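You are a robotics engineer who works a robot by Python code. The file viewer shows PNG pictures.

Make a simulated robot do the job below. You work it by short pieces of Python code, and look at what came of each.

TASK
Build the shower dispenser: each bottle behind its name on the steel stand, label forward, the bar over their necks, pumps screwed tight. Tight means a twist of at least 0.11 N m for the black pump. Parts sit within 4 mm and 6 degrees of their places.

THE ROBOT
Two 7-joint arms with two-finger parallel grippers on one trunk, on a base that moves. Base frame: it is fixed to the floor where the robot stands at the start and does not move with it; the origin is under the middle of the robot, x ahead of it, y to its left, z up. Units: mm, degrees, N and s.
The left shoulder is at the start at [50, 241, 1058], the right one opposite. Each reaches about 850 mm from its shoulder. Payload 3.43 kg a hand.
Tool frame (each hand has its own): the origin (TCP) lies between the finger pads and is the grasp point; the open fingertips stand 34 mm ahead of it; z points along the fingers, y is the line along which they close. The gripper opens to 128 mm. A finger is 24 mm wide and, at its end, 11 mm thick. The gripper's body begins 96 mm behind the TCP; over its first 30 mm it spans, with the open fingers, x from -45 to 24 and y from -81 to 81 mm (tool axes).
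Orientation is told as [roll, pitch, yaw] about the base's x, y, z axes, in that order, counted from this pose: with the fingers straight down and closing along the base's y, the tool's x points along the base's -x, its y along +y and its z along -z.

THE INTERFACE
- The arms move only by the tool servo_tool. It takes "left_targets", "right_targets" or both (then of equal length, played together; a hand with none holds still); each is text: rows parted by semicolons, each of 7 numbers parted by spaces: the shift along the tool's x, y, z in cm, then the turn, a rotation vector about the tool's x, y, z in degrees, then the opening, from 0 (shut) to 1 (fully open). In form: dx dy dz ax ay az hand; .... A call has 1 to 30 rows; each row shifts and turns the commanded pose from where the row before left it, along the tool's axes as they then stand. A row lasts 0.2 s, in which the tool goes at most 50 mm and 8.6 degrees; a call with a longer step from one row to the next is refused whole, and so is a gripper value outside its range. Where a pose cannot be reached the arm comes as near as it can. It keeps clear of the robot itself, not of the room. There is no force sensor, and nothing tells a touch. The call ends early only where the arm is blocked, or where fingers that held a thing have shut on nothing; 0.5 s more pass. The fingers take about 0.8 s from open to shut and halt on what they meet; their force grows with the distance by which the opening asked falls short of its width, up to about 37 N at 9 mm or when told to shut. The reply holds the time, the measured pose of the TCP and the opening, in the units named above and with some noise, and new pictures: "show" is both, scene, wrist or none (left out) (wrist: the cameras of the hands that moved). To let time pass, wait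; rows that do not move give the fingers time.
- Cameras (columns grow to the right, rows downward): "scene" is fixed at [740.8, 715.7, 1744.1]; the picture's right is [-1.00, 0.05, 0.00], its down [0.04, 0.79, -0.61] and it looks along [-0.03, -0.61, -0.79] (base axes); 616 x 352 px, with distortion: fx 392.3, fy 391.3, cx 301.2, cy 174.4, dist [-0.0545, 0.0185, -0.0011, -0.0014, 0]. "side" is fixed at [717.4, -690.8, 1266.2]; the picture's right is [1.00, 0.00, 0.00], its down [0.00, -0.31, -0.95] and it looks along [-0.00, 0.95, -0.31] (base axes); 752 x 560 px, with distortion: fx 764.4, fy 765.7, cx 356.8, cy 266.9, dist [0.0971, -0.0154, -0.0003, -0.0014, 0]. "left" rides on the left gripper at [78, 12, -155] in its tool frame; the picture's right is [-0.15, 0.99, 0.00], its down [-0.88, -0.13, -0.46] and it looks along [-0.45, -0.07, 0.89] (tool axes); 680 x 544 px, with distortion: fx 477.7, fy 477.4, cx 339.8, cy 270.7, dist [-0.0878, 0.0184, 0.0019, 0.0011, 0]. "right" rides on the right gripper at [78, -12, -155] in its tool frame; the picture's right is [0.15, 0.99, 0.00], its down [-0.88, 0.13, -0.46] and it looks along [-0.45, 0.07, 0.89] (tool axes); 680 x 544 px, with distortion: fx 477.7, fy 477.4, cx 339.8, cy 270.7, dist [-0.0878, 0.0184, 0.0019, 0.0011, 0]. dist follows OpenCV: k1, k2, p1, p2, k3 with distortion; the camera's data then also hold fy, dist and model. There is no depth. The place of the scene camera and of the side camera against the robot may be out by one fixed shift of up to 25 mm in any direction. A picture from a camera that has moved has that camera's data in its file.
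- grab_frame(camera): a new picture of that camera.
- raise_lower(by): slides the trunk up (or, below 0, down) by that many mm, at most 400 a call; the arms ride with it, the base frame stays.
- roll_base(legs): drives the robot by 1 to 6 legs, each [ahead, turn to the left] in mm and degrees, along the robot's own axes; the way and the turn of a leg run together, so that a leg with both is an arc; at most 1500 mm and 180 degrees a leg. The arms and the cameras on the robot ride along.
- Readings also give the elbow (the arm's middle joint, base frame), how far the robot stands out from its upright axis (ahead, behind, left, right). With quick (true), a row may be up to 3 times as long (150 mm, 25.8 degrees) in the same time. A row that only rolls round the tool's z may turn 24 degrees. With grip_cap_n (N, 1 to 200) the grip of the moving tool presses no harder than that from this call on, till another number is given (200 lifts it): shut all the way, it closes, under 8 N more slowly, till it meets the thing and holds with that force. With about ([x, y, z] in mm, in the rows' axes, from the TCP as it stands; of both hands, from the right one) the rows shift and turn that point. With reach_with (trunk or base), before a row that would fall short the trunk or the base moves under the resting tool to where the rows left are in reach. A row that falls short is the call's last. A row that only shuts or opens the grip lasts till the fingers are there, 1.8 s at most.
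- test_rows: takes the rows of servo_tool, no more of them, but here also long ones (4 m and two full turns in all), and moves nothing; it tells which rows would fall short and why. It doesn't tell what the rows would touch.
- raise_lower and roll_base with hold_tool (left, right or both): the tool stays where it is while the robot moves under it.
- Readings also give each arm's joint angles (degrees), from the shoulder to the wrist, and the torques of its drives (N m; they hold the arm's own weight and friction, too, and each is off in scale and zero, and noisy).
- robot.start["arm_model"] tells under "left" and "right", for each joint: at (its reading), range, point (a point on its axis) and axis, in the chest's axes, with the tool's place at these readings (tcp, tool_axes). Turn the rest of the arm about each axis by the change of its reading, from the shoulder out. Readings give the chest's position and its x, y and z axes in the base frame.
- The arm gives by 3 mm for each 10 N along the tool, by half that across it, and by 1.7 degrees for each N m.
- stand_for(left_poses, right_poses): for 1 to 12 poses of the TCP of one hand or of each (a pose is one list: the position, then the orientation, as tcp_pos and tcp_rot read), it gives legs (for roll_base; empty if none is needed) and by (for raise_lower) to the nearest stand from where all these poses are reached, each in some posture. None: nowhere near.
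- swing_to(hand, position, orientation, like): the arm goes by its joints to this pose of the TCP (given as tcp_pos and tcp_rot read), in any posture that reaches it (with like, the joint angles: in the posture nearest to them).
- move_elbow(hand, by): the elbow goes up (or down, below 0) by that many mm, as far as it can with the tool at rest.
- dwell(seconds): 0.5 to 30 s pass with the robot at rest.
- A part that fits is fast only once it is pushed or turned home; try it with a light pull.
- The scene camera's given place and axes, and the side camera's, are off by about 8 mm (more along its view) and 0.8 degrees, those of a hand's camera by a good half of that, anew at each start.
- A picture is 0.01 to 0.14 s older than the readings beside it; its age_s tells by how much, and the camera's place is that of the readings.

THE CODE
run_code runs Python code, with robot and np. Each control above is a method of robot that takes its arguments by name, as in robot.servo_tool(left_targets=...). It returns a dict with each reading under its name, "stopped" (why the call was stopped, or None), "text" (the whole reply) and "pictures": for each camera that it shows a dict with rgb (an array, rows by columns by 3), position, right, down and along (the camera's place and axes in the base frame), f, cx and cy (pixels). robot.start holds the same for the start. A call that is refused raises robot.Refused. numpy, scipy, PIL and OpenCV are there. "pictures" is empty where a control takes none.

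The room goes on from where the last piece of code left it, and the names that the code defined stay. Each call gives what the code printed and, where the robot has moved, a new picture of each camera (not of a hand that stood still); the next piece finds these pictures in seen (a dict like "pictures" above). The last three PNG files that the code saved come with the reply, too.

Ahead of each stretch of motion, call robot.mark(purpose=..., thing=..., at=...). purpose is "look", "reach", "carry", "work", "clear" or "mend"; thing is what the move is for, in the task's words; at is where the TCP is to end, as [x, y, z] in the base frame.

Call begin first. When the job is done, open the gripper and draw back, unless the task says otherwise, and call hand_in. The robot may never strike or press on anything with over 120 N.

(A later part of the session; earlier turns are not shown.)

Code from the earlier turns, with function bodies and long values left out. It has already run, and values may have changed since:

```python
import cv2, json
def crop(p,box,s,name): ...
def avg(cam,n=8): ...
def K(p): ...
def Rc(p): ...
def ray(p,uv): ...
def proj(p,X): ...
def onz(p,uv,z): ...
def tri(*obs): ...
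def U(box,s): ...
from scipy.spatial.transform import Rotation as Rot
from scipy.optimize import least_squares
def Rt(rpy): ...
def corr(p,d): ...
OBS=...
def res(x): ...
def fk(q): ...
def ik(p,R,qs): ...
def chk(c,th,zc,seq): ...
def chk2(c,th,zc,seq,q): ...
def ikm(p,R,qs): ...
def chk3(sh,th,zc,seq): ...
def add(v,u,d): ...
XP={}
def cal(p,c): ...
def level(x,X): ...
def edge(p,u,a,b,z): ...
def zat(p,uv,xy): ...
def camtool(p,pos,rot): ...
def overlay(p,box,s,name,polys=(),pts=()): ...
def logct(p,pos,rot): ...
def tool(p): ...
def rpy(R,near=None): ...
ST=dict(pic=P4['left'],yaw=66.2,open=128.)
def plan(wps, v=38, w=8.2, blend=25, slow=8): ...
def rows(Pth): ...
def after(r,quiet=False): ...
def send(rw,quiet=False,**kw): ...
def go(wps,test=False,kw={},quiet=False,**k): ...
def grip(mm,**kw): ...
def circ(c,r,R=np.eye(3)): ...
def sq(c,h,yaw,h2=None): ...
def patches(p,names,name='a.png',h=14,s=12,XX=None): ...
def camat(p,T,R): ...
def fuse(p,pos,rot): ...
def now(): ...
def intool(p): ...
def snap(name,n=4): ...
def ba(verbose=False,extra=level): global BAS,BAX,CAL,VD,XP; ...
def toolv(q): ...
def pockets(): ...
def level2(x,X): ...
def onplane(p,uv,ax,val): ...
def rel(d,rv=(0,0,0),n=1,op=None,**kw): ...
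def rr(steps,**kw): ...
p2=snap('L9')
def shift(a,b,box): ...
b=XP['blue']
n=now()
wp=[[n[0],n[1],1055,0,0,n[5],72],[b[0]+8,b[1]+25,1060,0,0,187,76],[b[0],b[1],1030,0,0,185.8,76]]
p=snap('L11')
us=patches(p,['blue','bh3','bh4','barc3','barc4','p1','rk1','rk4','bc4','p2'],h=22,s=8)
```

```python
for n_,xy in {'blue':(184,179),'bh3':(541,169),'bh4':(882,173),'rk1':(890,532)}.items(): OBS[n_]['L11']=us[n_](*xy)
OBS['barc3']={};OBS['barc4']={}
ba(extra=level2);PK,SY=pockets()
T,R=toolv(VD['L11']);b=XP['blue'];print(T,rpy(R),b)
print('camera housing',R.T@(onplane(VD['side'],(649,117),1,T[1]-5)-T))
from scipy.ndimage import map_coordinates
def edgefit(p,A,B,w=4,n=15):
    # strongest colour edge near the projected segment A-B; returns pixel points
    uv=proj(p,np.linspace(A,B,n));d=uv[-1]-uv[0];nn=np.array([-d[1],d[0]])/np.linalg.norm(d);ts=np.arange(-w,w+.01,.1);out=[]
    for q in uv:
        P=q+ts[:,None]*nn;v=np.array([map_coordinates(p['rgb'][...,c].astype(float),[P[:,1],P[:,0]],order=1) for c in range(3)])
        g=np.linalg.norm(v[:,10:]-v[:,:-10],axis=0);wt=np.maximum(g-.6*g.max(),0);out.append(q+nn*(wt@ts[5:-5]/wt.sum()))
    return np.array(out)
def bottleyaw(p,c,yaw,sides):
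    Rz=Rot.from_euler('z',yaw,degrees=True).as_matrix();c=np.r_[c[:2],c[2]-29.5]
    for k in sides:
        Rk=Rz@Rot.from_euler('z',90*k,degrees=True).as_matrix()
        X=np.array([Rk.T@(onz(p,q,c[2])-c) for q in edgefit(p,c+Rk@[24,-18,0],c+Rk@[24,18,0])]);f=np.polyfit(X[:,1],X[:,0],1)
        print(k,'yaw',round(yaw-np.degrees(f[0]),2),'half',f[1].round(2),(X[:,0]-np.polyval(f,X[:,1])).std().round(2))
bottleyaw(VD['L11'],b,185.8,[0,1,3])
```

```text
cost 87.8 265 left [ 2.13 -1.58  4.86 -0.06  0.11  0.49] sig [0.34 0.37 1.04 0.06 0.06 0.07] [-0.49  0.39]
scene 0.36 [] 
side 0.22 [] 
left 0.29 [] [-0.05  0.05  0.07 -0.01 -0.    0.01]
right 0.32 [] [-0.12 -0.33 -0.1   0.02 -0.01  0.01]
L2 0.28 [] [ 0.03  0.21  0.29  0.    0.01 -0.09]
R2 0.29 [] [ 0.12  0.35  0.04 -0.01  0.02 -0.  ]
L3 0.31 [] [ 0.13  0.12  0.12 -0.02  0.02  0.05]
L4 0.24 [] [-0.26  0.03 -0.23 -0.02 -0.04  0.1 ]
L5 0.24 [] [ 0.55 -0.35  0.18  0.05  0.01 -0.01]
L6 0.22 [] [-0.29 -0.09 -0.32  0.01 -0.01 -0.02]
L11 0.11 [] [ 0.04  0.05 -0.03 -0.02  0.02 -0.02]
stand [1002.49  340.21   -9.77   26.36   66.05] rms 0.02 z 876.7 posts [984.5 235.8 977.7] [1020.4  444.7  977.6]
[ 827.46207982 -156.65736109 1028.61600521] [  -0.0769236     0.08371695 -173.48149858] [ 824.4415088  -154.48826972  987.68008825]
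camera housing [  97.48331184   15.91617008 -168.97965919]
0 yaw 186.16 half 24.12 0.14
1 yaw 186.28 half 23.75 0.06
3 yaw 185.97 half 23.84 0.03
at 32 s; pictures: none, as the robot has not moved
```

```python
go([[b[0],b[1],1005,0,0,186.1,70],[b[0],b[1],950,0,0,186.1,62]])
def circfit(p,c,r,w=5,z=None,it=2,arc=None):
    c=np.array(c,float)
    for _ in range(it):
        uv=proj(p,circ(c,r));c0=proj(p,c)[0];ts=np.arange(-w,w+.01,.1);X=[]
        for i,q in enumerate(uv):
            if arc is not None and not arc(i*7.5): continue
            nn=(q-c0)/np.linalg.norm(q-c0);P=q+ts[:,None]*nn;v=np.array([map_coordinates(p['rgb'][...,k].astype(float),[P[:,1],P[:,0]],order=1) for k in range(3)])
            g=np.linalg.norm(v[:,10:]-v[:,:-10],axis=0);j=g.argmax();wt=np.maximum(g-.6*g.max(),0)*(abs(np.arange(len(g))-j)<20);X.append(onz(p,q+nn*(wt@ts[5:-5]/wt.sum()),c[2])[:2])
        X=np.array(X);s=least_squares(lambda x:np.linalg.norm(X-x[:2],axis=1)-x[2],[c[0],c[1],r],loss='cauchy',f_scale=.15);c[:2]=s.x[:2];r=s.x[2];w=3
    return c.round(2),round(r,2),round(float(np.median(abs(s.fun))),2)
p=snap('L12');print('neck in tool',circfit(intool(p),[0,0,-37.7],7.5,w=8))
```

```text
t 33.5 pose [ 824.91 -154.04  950.7     0.03   -0.    185.93] read [824.7, -153.8, 950.7] [0.0, 0.0, -174.1] w 61.6 
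 q [84.1, 45.7, -83.5, 94.8, -93.9, 92.5, 96.7] tau [13.01, 1.61, 5.93, -0.13, 0.14, 0.03, 0.25] chest [298.8, 1.0, 1195.6] None
neck in tool (array([  0.35,   0.6 , -37.7 ]), np.float64(7.82), 0.02)
at 33 s; pictures: scene, left, side
```

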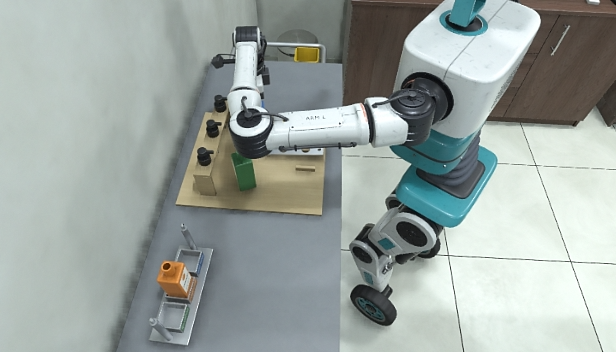

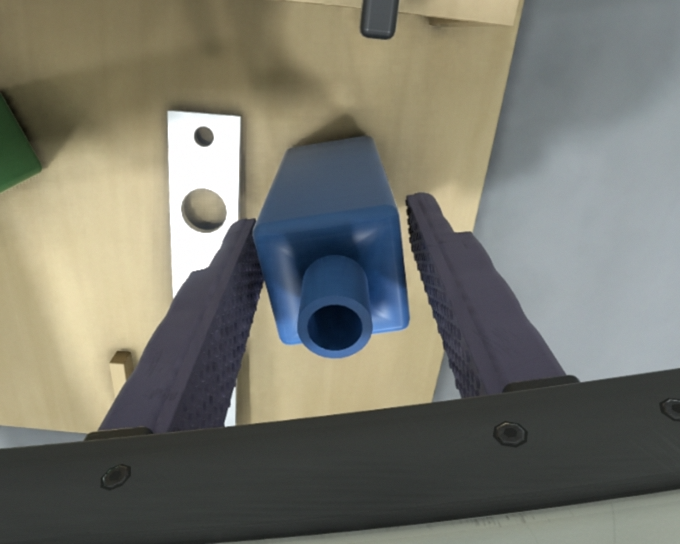

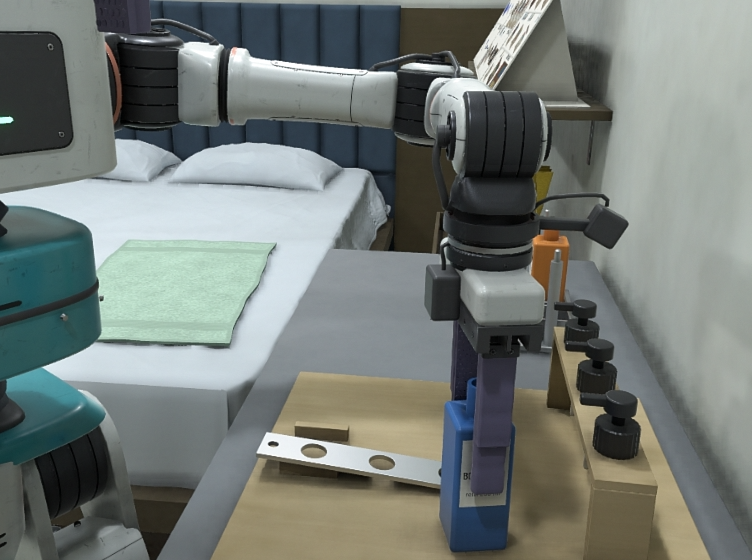

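```python
grip(0,grip_cap_n=20)
robot.mark(purpose="carry",thing="blue BODY WASH bottle",at=[PK[0][0],PK[0][1],952])
FW=np.array([np.cos(np.radians(SY)),np.sin(np.radians(SY))]);AL=np.array([-FW[1],FW[0]])
n=now();e=PK[0]-FW*65+AL*2
wp=[[n[0],n[1],1005,0,0,185,0],[735,55,1012,0,0,135,0],[e[0]-50,e[1]-10,1005,0,0,88,0],[e[0],e[1],998,0,0,90+SY,0]]
Pth=go(wp,test=True,blend=50)
dg=np.linalg.norm(Pth[:,:2]-XP['green'][:2],axis=1).min();print('green dist',dg)
if dg>90 and 45<ST['r']['left_gripper_width']<50:
    go(wp,blend=50)
    p=snap('L13');print('neck in tool',circfit(intool(p),[0,0,-37.2],7.5,w=8))
    overlay(p,(60,0,460,400),3,'a.png',[sq([*k,876.7],24.85,SY) for k in PK]+[circ(XP['postN'],4)])
```

```text
t 34.6 pose [ 824.91 -154.03  950.84    0.03    0.    185.92] read [824.7, -153.8, 950.8] [0.0, 0.0, -174.1] w 47.4 
 q [84.1, 45.8, -83.5, 94.8, -93.9, 92.5, 96.7] tau [12.63, 1.29, 5.78, -0.4, 0.13, 0.07, 0.22] chest [298.8, 1.0, 1195.6] None
18 every row is in reach
green dist 106.79645932488545
t 38.6 pose [929.75 288.55 996.57  -0.21   0.18  80.19] read [929.6, 288.7, 996.6] [-0.2, 0.2, 80.2] w 47.4 
 q [85.7, 105.1, -80.9, 91.0, -88.7, 94.7, -71.8] tau [2.15, 2.39, 5.77, -0.7, 0.08, -0.02, 0.27] chest [298.6, 0.5, 1199.0] None
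neck in tool (array([  0.29,   0.03, -37.2 ]), np.float64(7.85), 0.03)
at 39 s; pictures: scene, left, side, a.png
```

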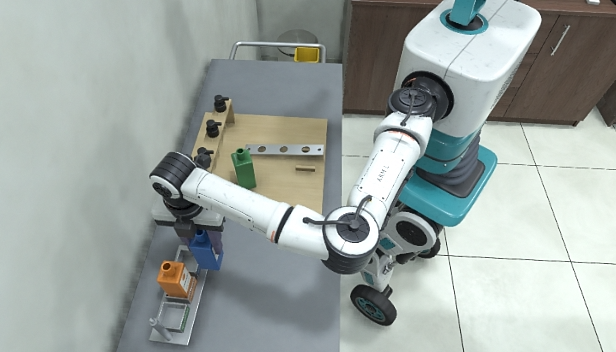

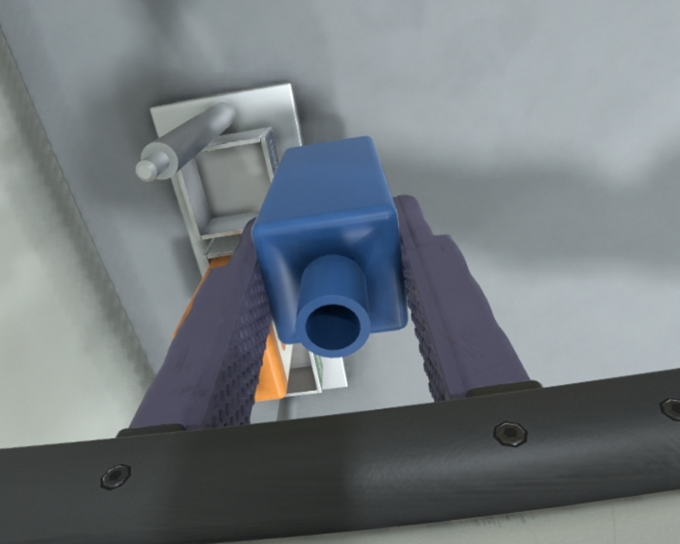

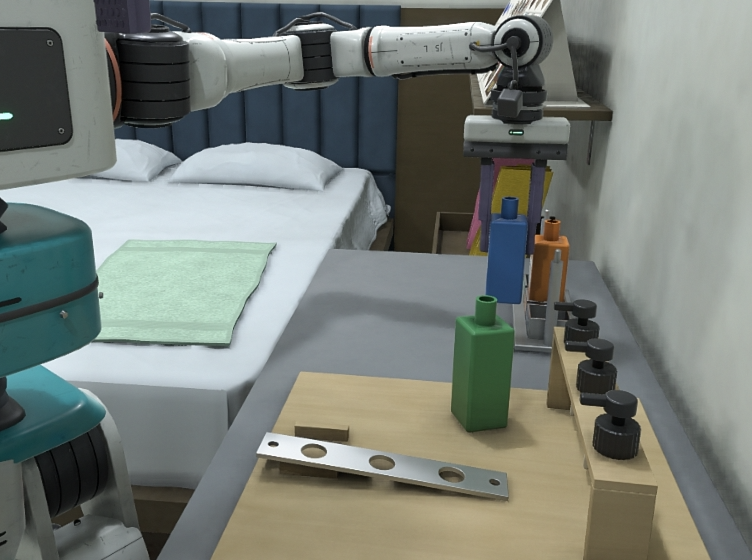

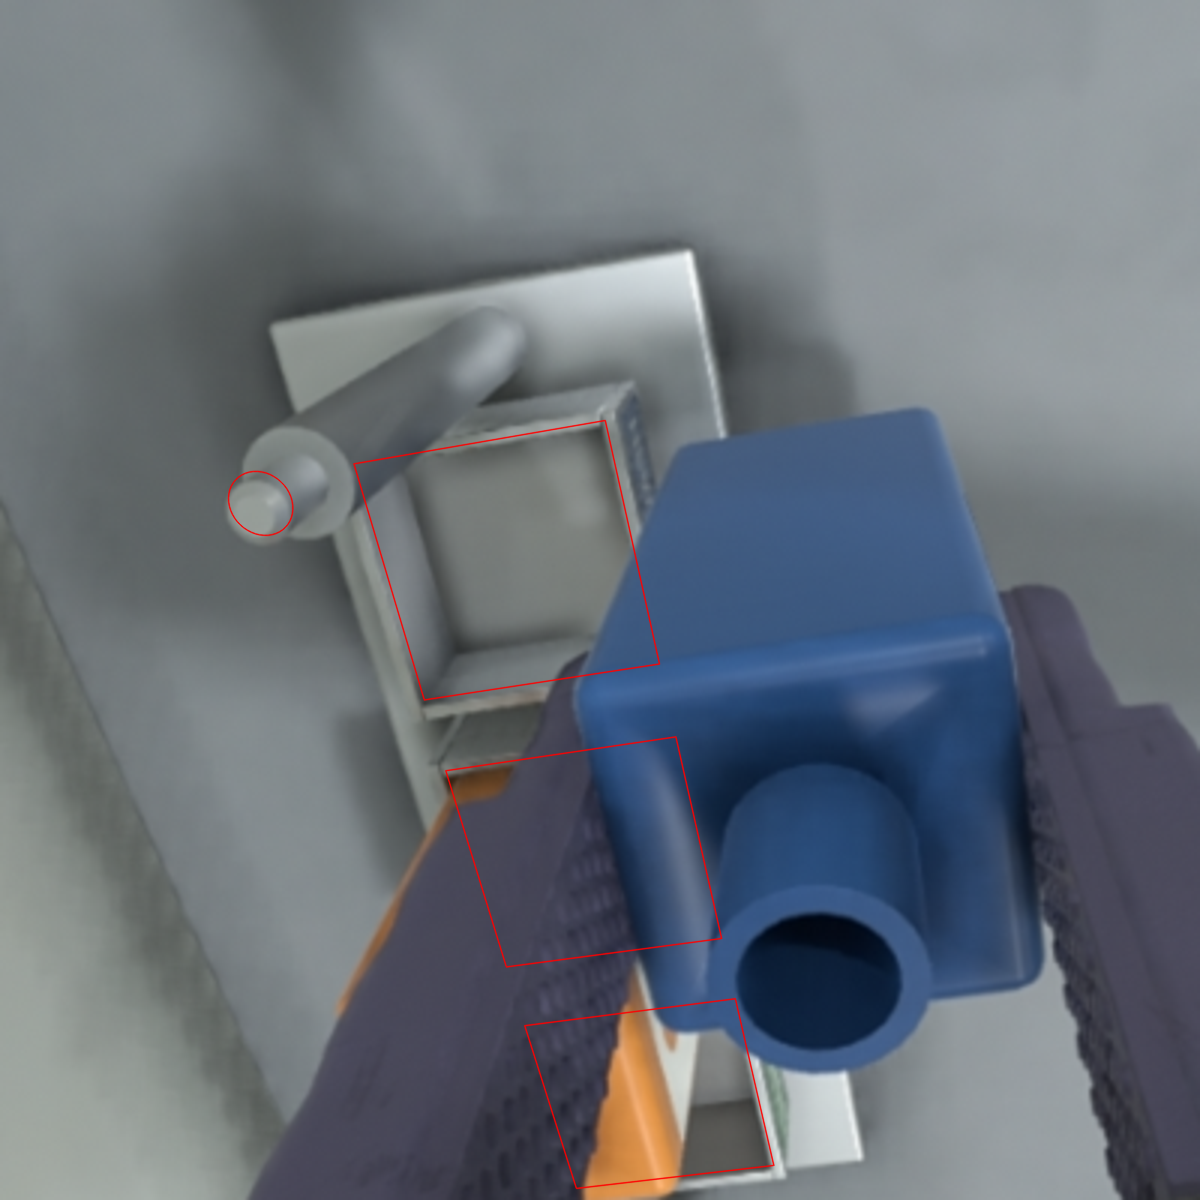

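```python
crop(p,(125,70,315,270),6,'a.png');crop(p,(280,340,370,410),10,'b.png')
t=intool(p)
def bottom(t,zb=104.7):
    X=np.array([onz(t,q,zb-2.9) for q in edgefit(t,[24,-17,zb-2.9],[24,17,zb-2.9],w=5)]);f=np.polyfit(X[:,1],X[:,0],1);return round(f[1]-23.9,2),round(np.degrees(f[0]),2)
print(bottom(t), bottom(intool(VD['L6']),104.2), circfit(intool(VD['L6']),[0,0,-37.7],7.5,w=8))
```

```text
(np.float64(0.29), np.float64(0.03)) (np.float64(1.38), np.float64(0.2)) (array([  1.01,  -0.05, -37.7 ]), np.float64(7.8), 0.03)
at 39 s; pictures: a.png, b.png
```

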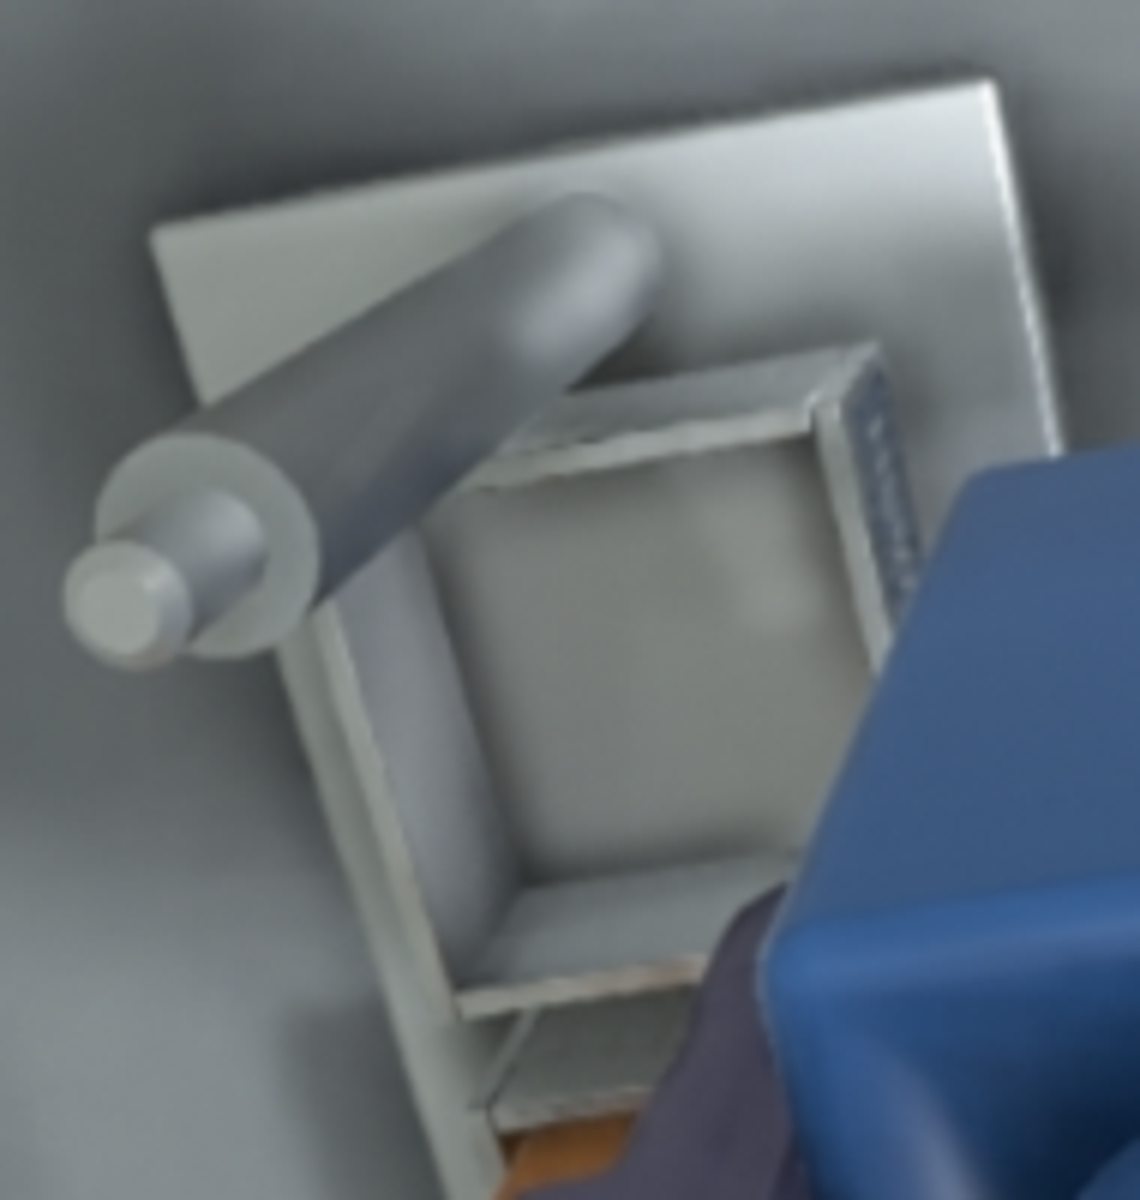

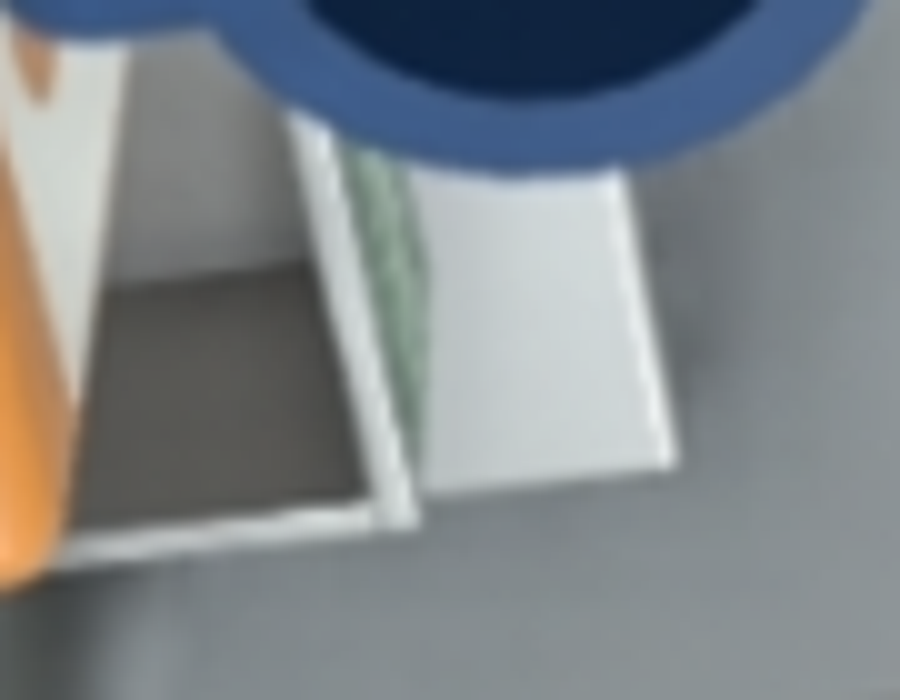

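```python
add('L13',U((125,70),6),{'k0fr':(827,414),'k0bl':(441,1008),'k1br':(481,1124),'postN':(113,610),'sc1':(991,85)})
add('L13',U((280,340),10),{'k2fl':(396,512),'sc2':(672,466)})
ba(extra=level2);PK,SY=pockets();zr=XP['k1fl'][2]
FW=np.array([np.cos(np.radians(SY)),np.sin(np.radians(SY))]);AL=np.array([-FW[1],FW[0]])
now0=now
def now():
    if ST.get('vis') is not None and ST['vis'][0] is ST['r']: return ST['vis'][1].copy()
    return now0()
def setvis(q):
    T,R=toolv(q);ST['vis']=(ST['r'],np.r_[T,rpy(R,ST['yaw'])]);return now()
print(setvis(VD['L13']))
u=U((125,70),6);print('shoulder',zat(VD['L13'],u(207,546),XP['postN'][:2]));print(circfit(VD['L13'],np.r_[XP['postN'][:2],976.5],4,w=3))
e=PK[0]+AL*.3
go([[*(e-FW*5+AL*1),990,0,0,90+SY,0],[*e,zr+104.7+4,0,0,90+SY,0]],v=25,slow=5,blend=10)
p=snap('L14');t=intool(p);dz=now()[2]-zr
overlay(t,(250,60,410,190),8,'a.png',[sq([.3,.1,dz],24.85,0),sq([.3,.1,dz],27.9,0),circ([.3+39.9,.1,now()[2]-976.5],4)])
```

```text
cost 94.7 279 left [ 2.26 -1.55  4.39 -0.07  0.09  0.49] sig [0.32 0.36 0.96 0.05 0.05 0.07] [-0.46  0.51]
scene 0.37 [] 
side 0.26 [] 
left 0.3 [] [ 0.    0.09  0.08 -0.01  0.    0.01]
right 0.32 [] [-0.11 -0.35 -0.08  0.02 -0.01  0.01]
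L2 0.29 [] [ 0.07  0.33  0.16  0.    0.02 -0.1 ]
R2 0.29 [] [ 0.1   0.38  0.02 -0.02  0.02 -0.  ]
L3 0.31 [] [ 0.15  0.22 -0.   -0.02  0.04  0.05]
L4 0.25 [] [-0.28  0.21 -0.28 -0.03 -0.04  0.09]
L5 0.23 [] [ 0.48 -0.12  0.15  0.04  0.01 -0.01]
L6 0.21 [] [-0.2  -0.18 -0.3   0.02 -0.   -0.02]
L11 0.1 [] [ 0.01  0.08 -0.08 -0.02  0.01 -0.02]
L13 0.24 [] [ 0.35 -0.88  0.32  0.03 -0.02  0.01]
stand [1002.76  340.37   -9.73   26.36   66.09] rms 0.02 z 877.0 posts [984.9 235.9 978.6] [1020.5  444.9  978.4]
[929.25277705 287.96557429 995.84551129  -0.21368217   0.20960238  80.16958041]
shoulder [984.9018549  236.0526111  962.28304373]
(array([985.05, 236.12, 976.5 ]), np.float64(4.0), 0.05)
t 40.1 pose [991.67 274.3  986.27  -0.04  -0.18  80.24] read [991.0, 274.5, 987.2] [-0.1, -0.2, 80.3] w 47.4 
 q [83.8, 93.1, -79.6, 74.5, -91.0, 94.1, -76.4] tau [4.55, 3.13, 5.42, -0.45, 0.11, -0.01, 0.27] chest [298.7, 0.5, 1199.0] None
at 40 s; pictures: scene, left, side, a.png
```

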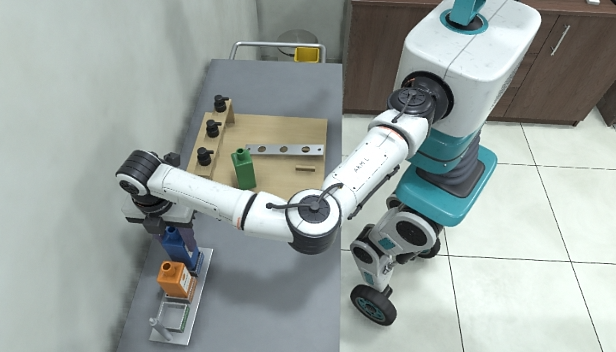

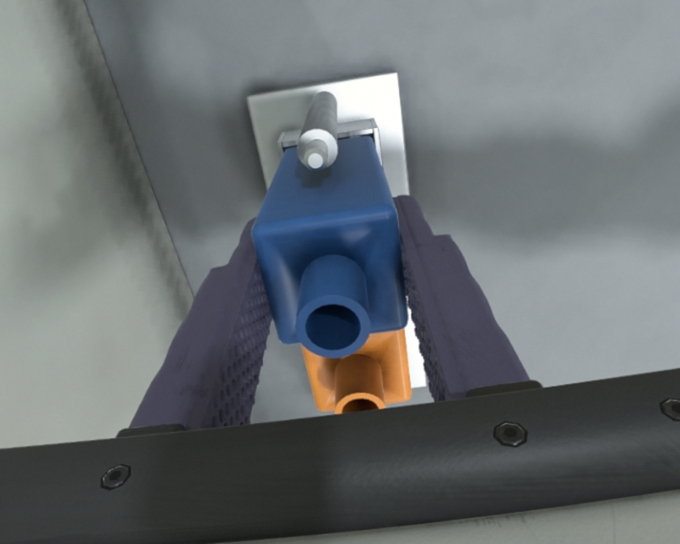

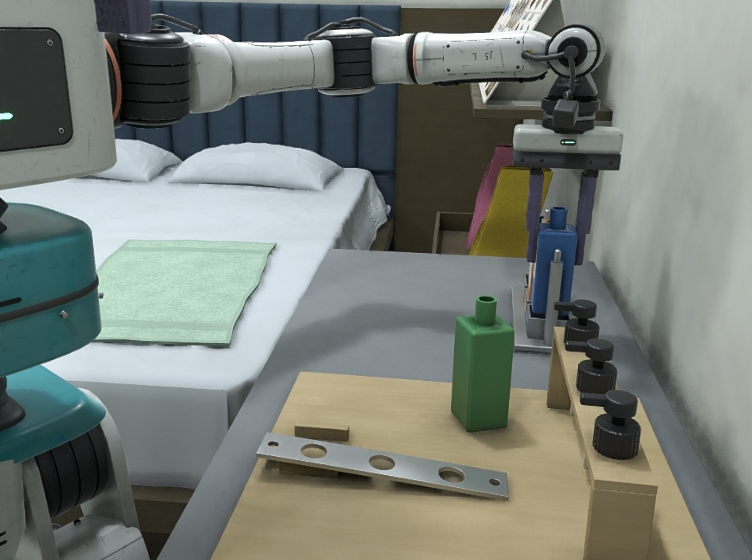

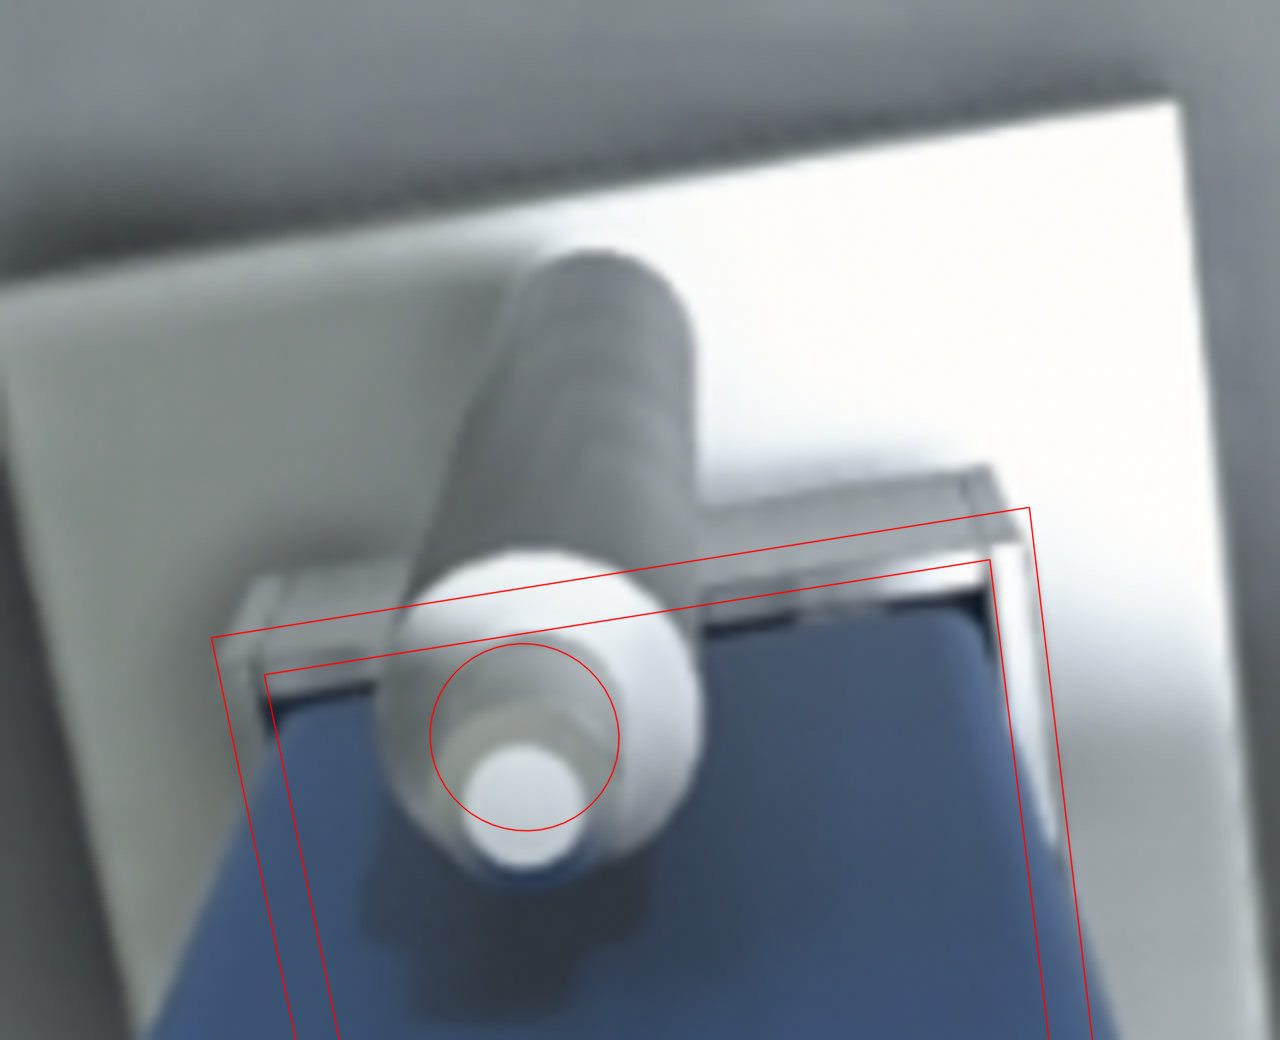

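```python
rr([[-2.05,-.1,2.5]])
p=snap('L15');t=intool(p);dz=now()[2]-zr
overlay(t,(250,60,410,190),8,'a.png',[sq([.3,.1,dz],24.85,0),sq([.3,.1,dz],27.9,0),circ([.3+39.9,.1,now()[2]-978.5],2.6)])
print(circfit(t,[40.2,0,now()[2]-978.5],2.6,w=4))
```

```text
t 40.8 pose [991.31 276.95 984.37  -0.13  -0.26  80.26] read [990.9, 277.5, 984.0] [-0.2, -0.2, 80.3] w 47.4 
 q [83.6, 93.4, -79.9, 74.4, -90.8, 93.6, -76.7] tau [4.26, 3.53, 5.23, -0.57, 0.21, -0.02, 0.29] chest [298.5, 0.5, 1199.0] None
(array([39.91, -0.82,  5.87]), np.float64(2.56), 0.02)
at 41 s; pictures: scene, side, a.png
```

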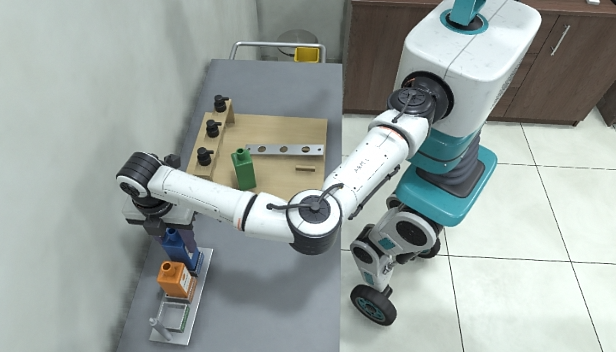

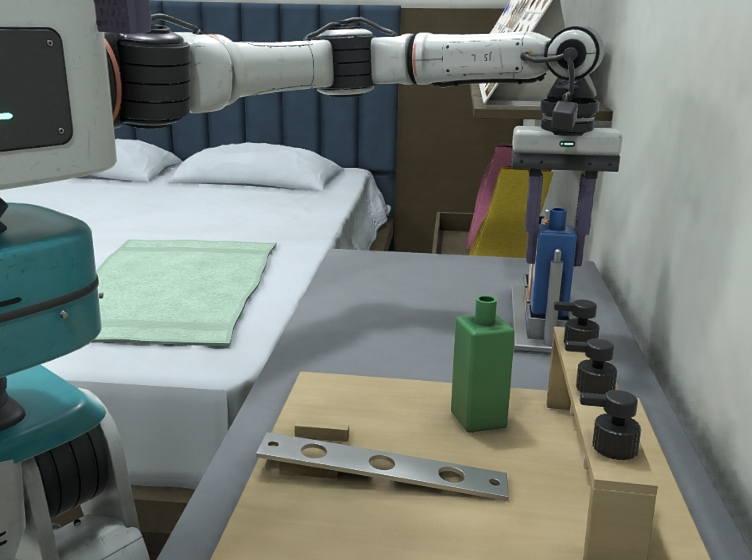

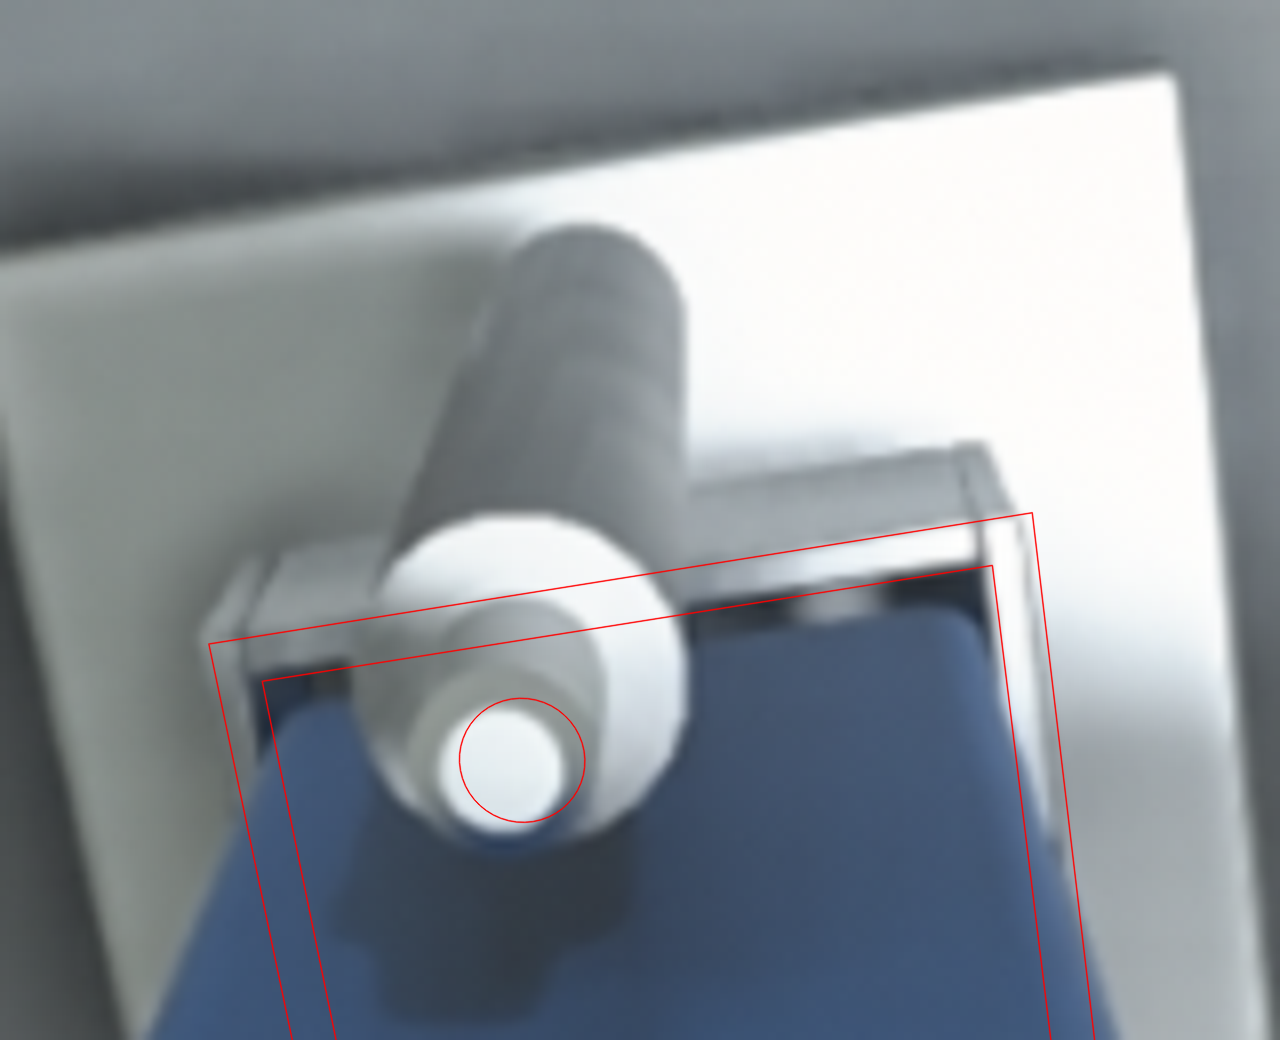

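```python
rr([[0,-.75,2],[0,0,6],[0,0,10],[0,0,10],[0,0,4.5],[0,0,1.8]])
p=snap('L16');t=intool(p);print('neck in tool',circfit(t,[0,0,-37.2],7.5,w=8),circfit(t,[40.2,0,now()[2]-978.5],2.6,w=4))
```

```text
t 42.2 pose [991.54 277.33 951.7   -0.09  -0.15  80.31] read [990.4, 277.4, 951.4] [-0.1, -0.2, 80.3] w 47.4 
 q [79.9, 93.2, -82.9, 74.0, -88.8, 87.3, -76.9] tau [3.56, 3.2, 4.58, -0.49, 0.34, -0.12, 0.28] chest [298.2, 0.5, 1199.1] None
neck in tool (array([  0.22,  -0.2 , -37.2 ]), np.float64(7.88), 0.03) (array([ 40.37,  -0.48, -26.8 ]), np.float64(2.56), 0.02)
at 42 s; pictures: scene, left, side
```

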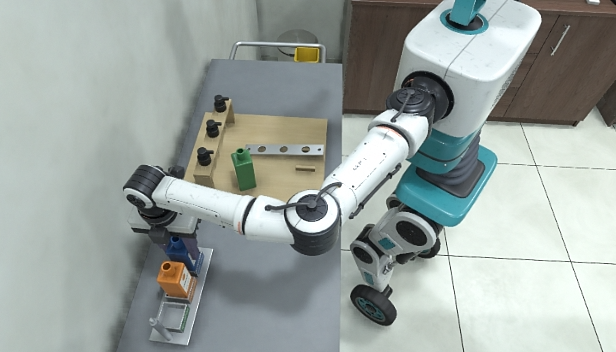

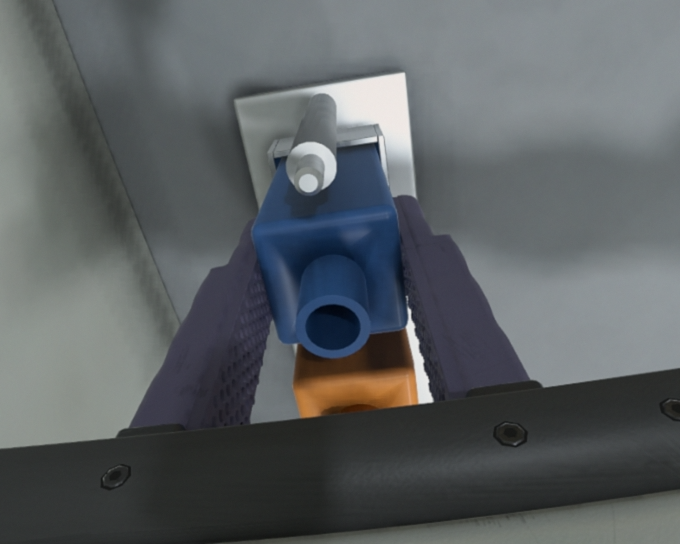

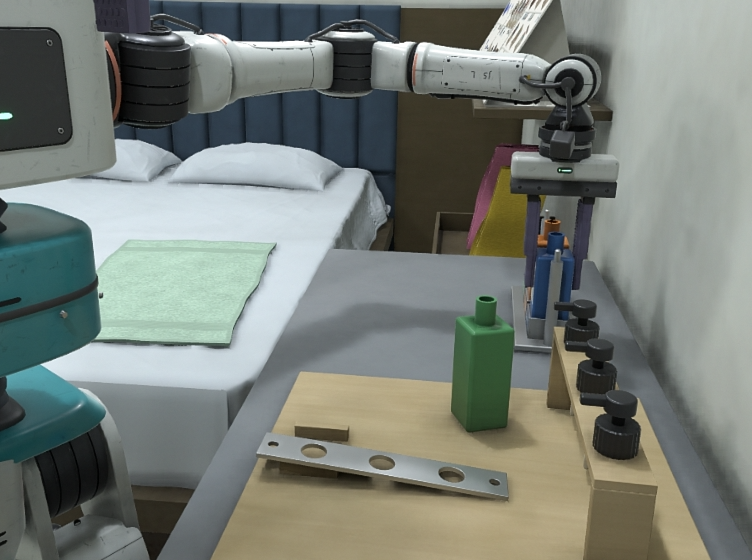

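```python
n=now()
robot.mark(purpose="clear",thing="blue BODY WASH bottle",at=[n[0],n[1],1045])
rr([[0,0,-1,0,0,0,52],[0,0,0,0,0,0,66]])
g=XP['green'];n=now()
robot.mark(purpose="reach",thing="green SHAMPOO bottle",at=[g[0],g[1],950])
wp=[[n[0],n[1],1052,0,0,n[5],66],[g[0]+10,g[1]+20,1055,0,0,104,66],[g[0],g[1],1032,0,0,105,66]]
go(wp,blend=25)
p=snap('L17');c=circfit(p,g,7.8,w=6);print(g,c);bottleyaw(p,c[0],105,[1,2,3])
crop(p,(120,60,460,330),3.5,'a.png')
```

```text
t 42.9 pose [990.49 276.9  951.66   0.17  -0.17  80.22] read [990.7, 276.8, 951.6] [0.2, -0.2, 80.2] w 66.1 
 q [79.9, 93.3, -82.8, 74.0, -88.8, 87.6, -76.9] tau [4.73, 3.95, 5.64, -0.89, 0.16, 0.07, 0.19] chest [298.3, 0.5, 1199.0] None
t 46.1 pose [ 859.6    34.03 1032.35   -0.36   -0.07  104.81] read [859.9, 35.0, 1032.3] [-0.4, 0.0, 104.8] w 66.1 
 q [88.3, 77.5, -75.2, 109.5, -86.1, 102.7, -0.7] tau [7.27, 1.63, 5.53, -1.29, 0.21, -0.01, 0.21] chest [298.5, 0.5, 1199.5] None
[859.95187132  34.40872971 988.01076449] (array([859.73,  35.4 , 988.01]), np.float64(7.75), 0.04)
1 yaw 105.26 half 23.86 0.04
2 yaw 103.99 half 23.23 0.27
3 yaw 105.38 half 23.68 0.06
at 46 s; pictures: scene, left, side, a.png
```

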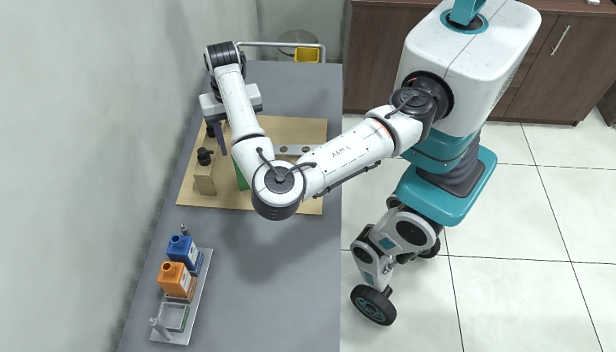

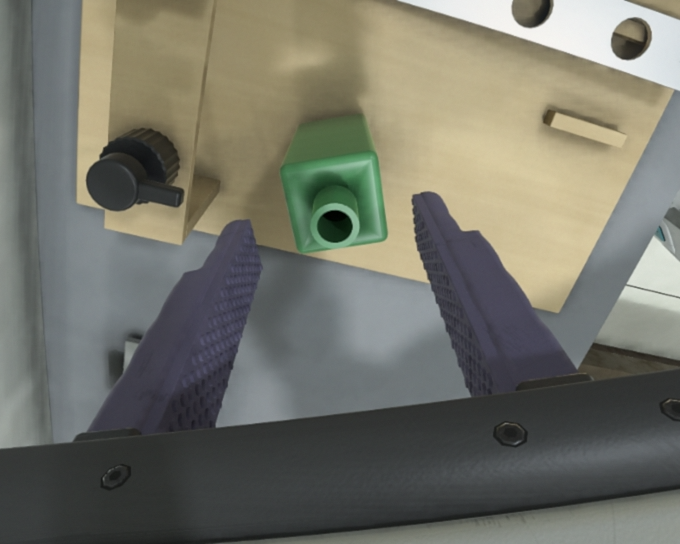

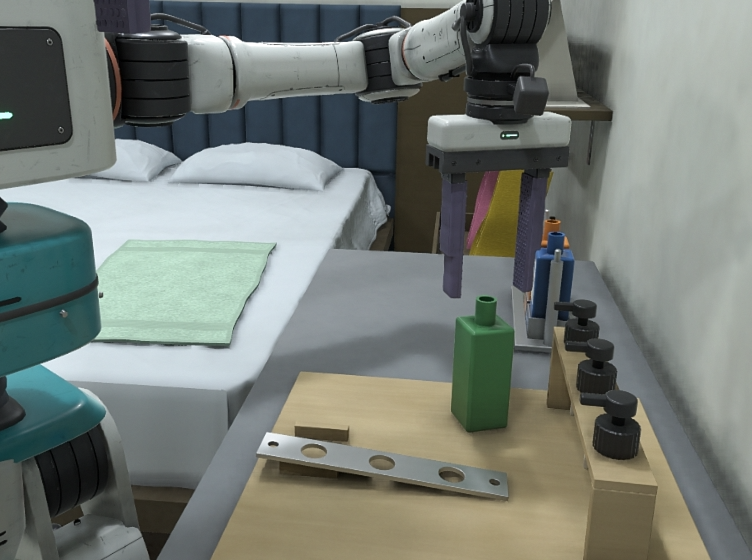

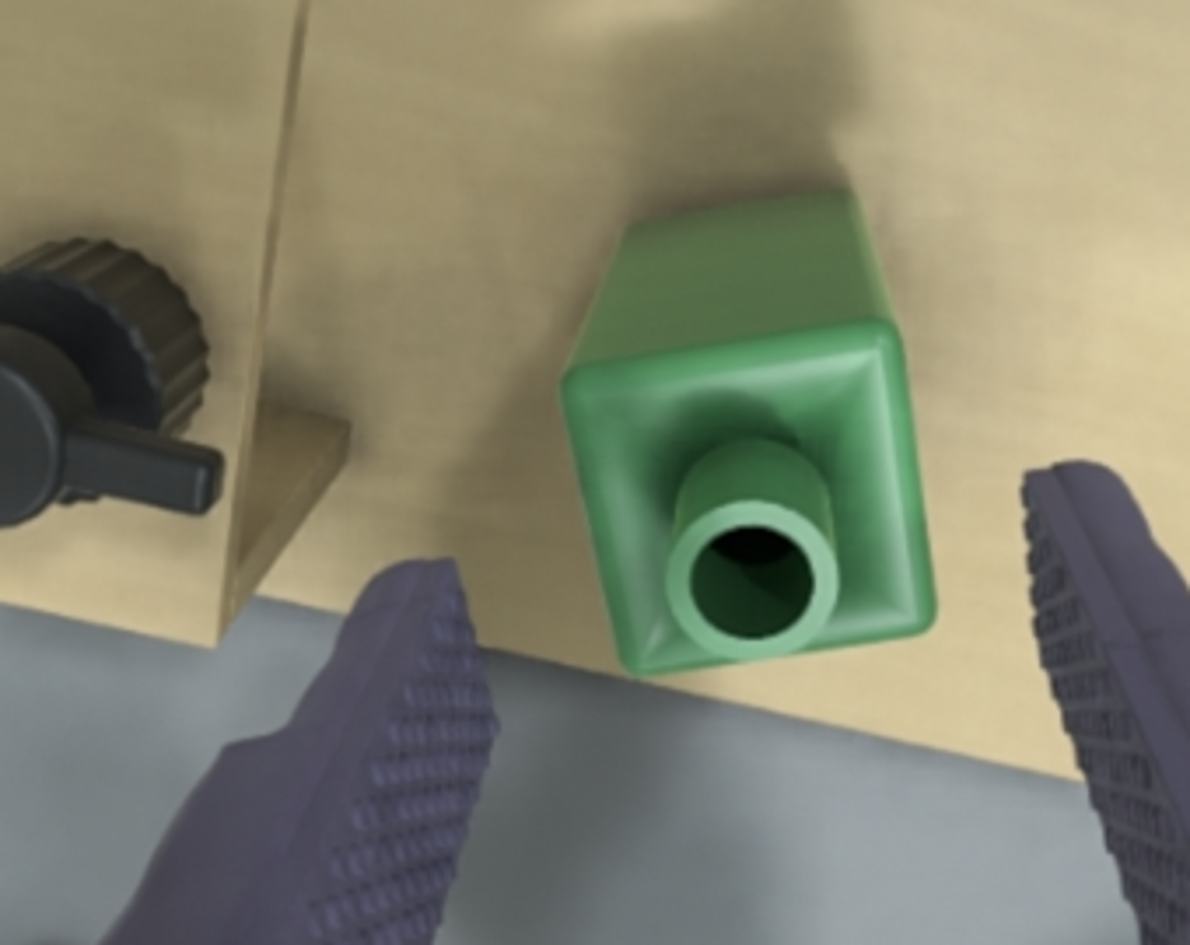

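```python
g=c[0]
go([[g[0],g[1],1005,0,0,105.3,64],[g[0],g[1],950.3,0,0,105.3,60]])
p=snap('L18');cn=circfit(intool(p),[0,0,-37.5],7.5,w=8);print('neck in tool',cn)
if np.abs(cn[0][:2]).max()<2.2:
    grip(0,grip_cap_n=20);zg=now()[2]
    robot.mark(purpose="carry",thing="green SHAMPOO bottle",at=[PK[2][0],PK[2][1],952])
    n=now();e=PK[2]-FW*72-AL*2
    wp=[[n[0],n[1],1000,0,0,106,0],[862,200,1008,0,0,185,0],[e[0]-55,e[1]-12,1003,0,0,252,0],[e[0],e[1],997,0,0,270+SY,0]]
    go(wp,test=True,blend=50);go(wp,blend=50)
    p=snap('L19');t=intool(p);print('neck in tool',circfit(t,[0,0,zg-988],7.5,w=8),bottom(t,zg-846))
    overlay(p,(330,60,560,290),5,'a.png',[sq([*k,zr],24.85,SY) for k in PK]+[circ(XP['postF'],2.6)])
    crop(avg('scene',3),(130,210,260,352),7,'b.png')
```

```text
t 47.5 pose [860.57  36.12 948.77   0.43   0.01 105.57] read [861.2, 37.1, 947.9] [0.4, 0.0, 105.6] w 60.6 
 q [78.5, 79.3, -79.7, 110.4, -91.9, 89.8, -1.4] tau [7.11, 2.79, 5.34, -0.59, 0.1, -0.06, 0.21] chest [298.5, 0.5, 1199.5] None
neck in tool (array([  0.04,   1.36, -37.5 ]), np.float64(7.93), 0.02)
t 48.6 pose [860.59  36.2  948.63   0.43   0.01 105.57] read [861.2, 37.1, 947.8] [0.4, 0.0, 105.6] w 47.7 
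 q [78.5, 79.3, -79.7, 110.4, -91.9, 89.8, -1.4] tau [7.79, 3.14, 5.53, -0.6, 0.13, 0.08, 0.25] chest [298.5, 0.5, 1199.5] None
23 every row is in reach
t 53.8 pose [945.19 414.44 998.27  -0.01   0.03 259.96] read [945.4, 415.8, 998.8] [0.0, 0.0, -100.0] w 47.7 
 q [83.4, 107.5, -80.4, 69.9, -89.3, 93.7, 84.6] tau [0.87, 3.41, 5.38, -0.45, 0.1, -0.05, 0.25] chest [298.5, -0.1, 1201.3] None
neck in tool (array([  1.05,   0.19, -39.37]), np.float64(7.81), 0.03) (np.float64(0.78), np.float64(0.17))
at 54 s; pictures: scene, left, side, a.png, b.png
```

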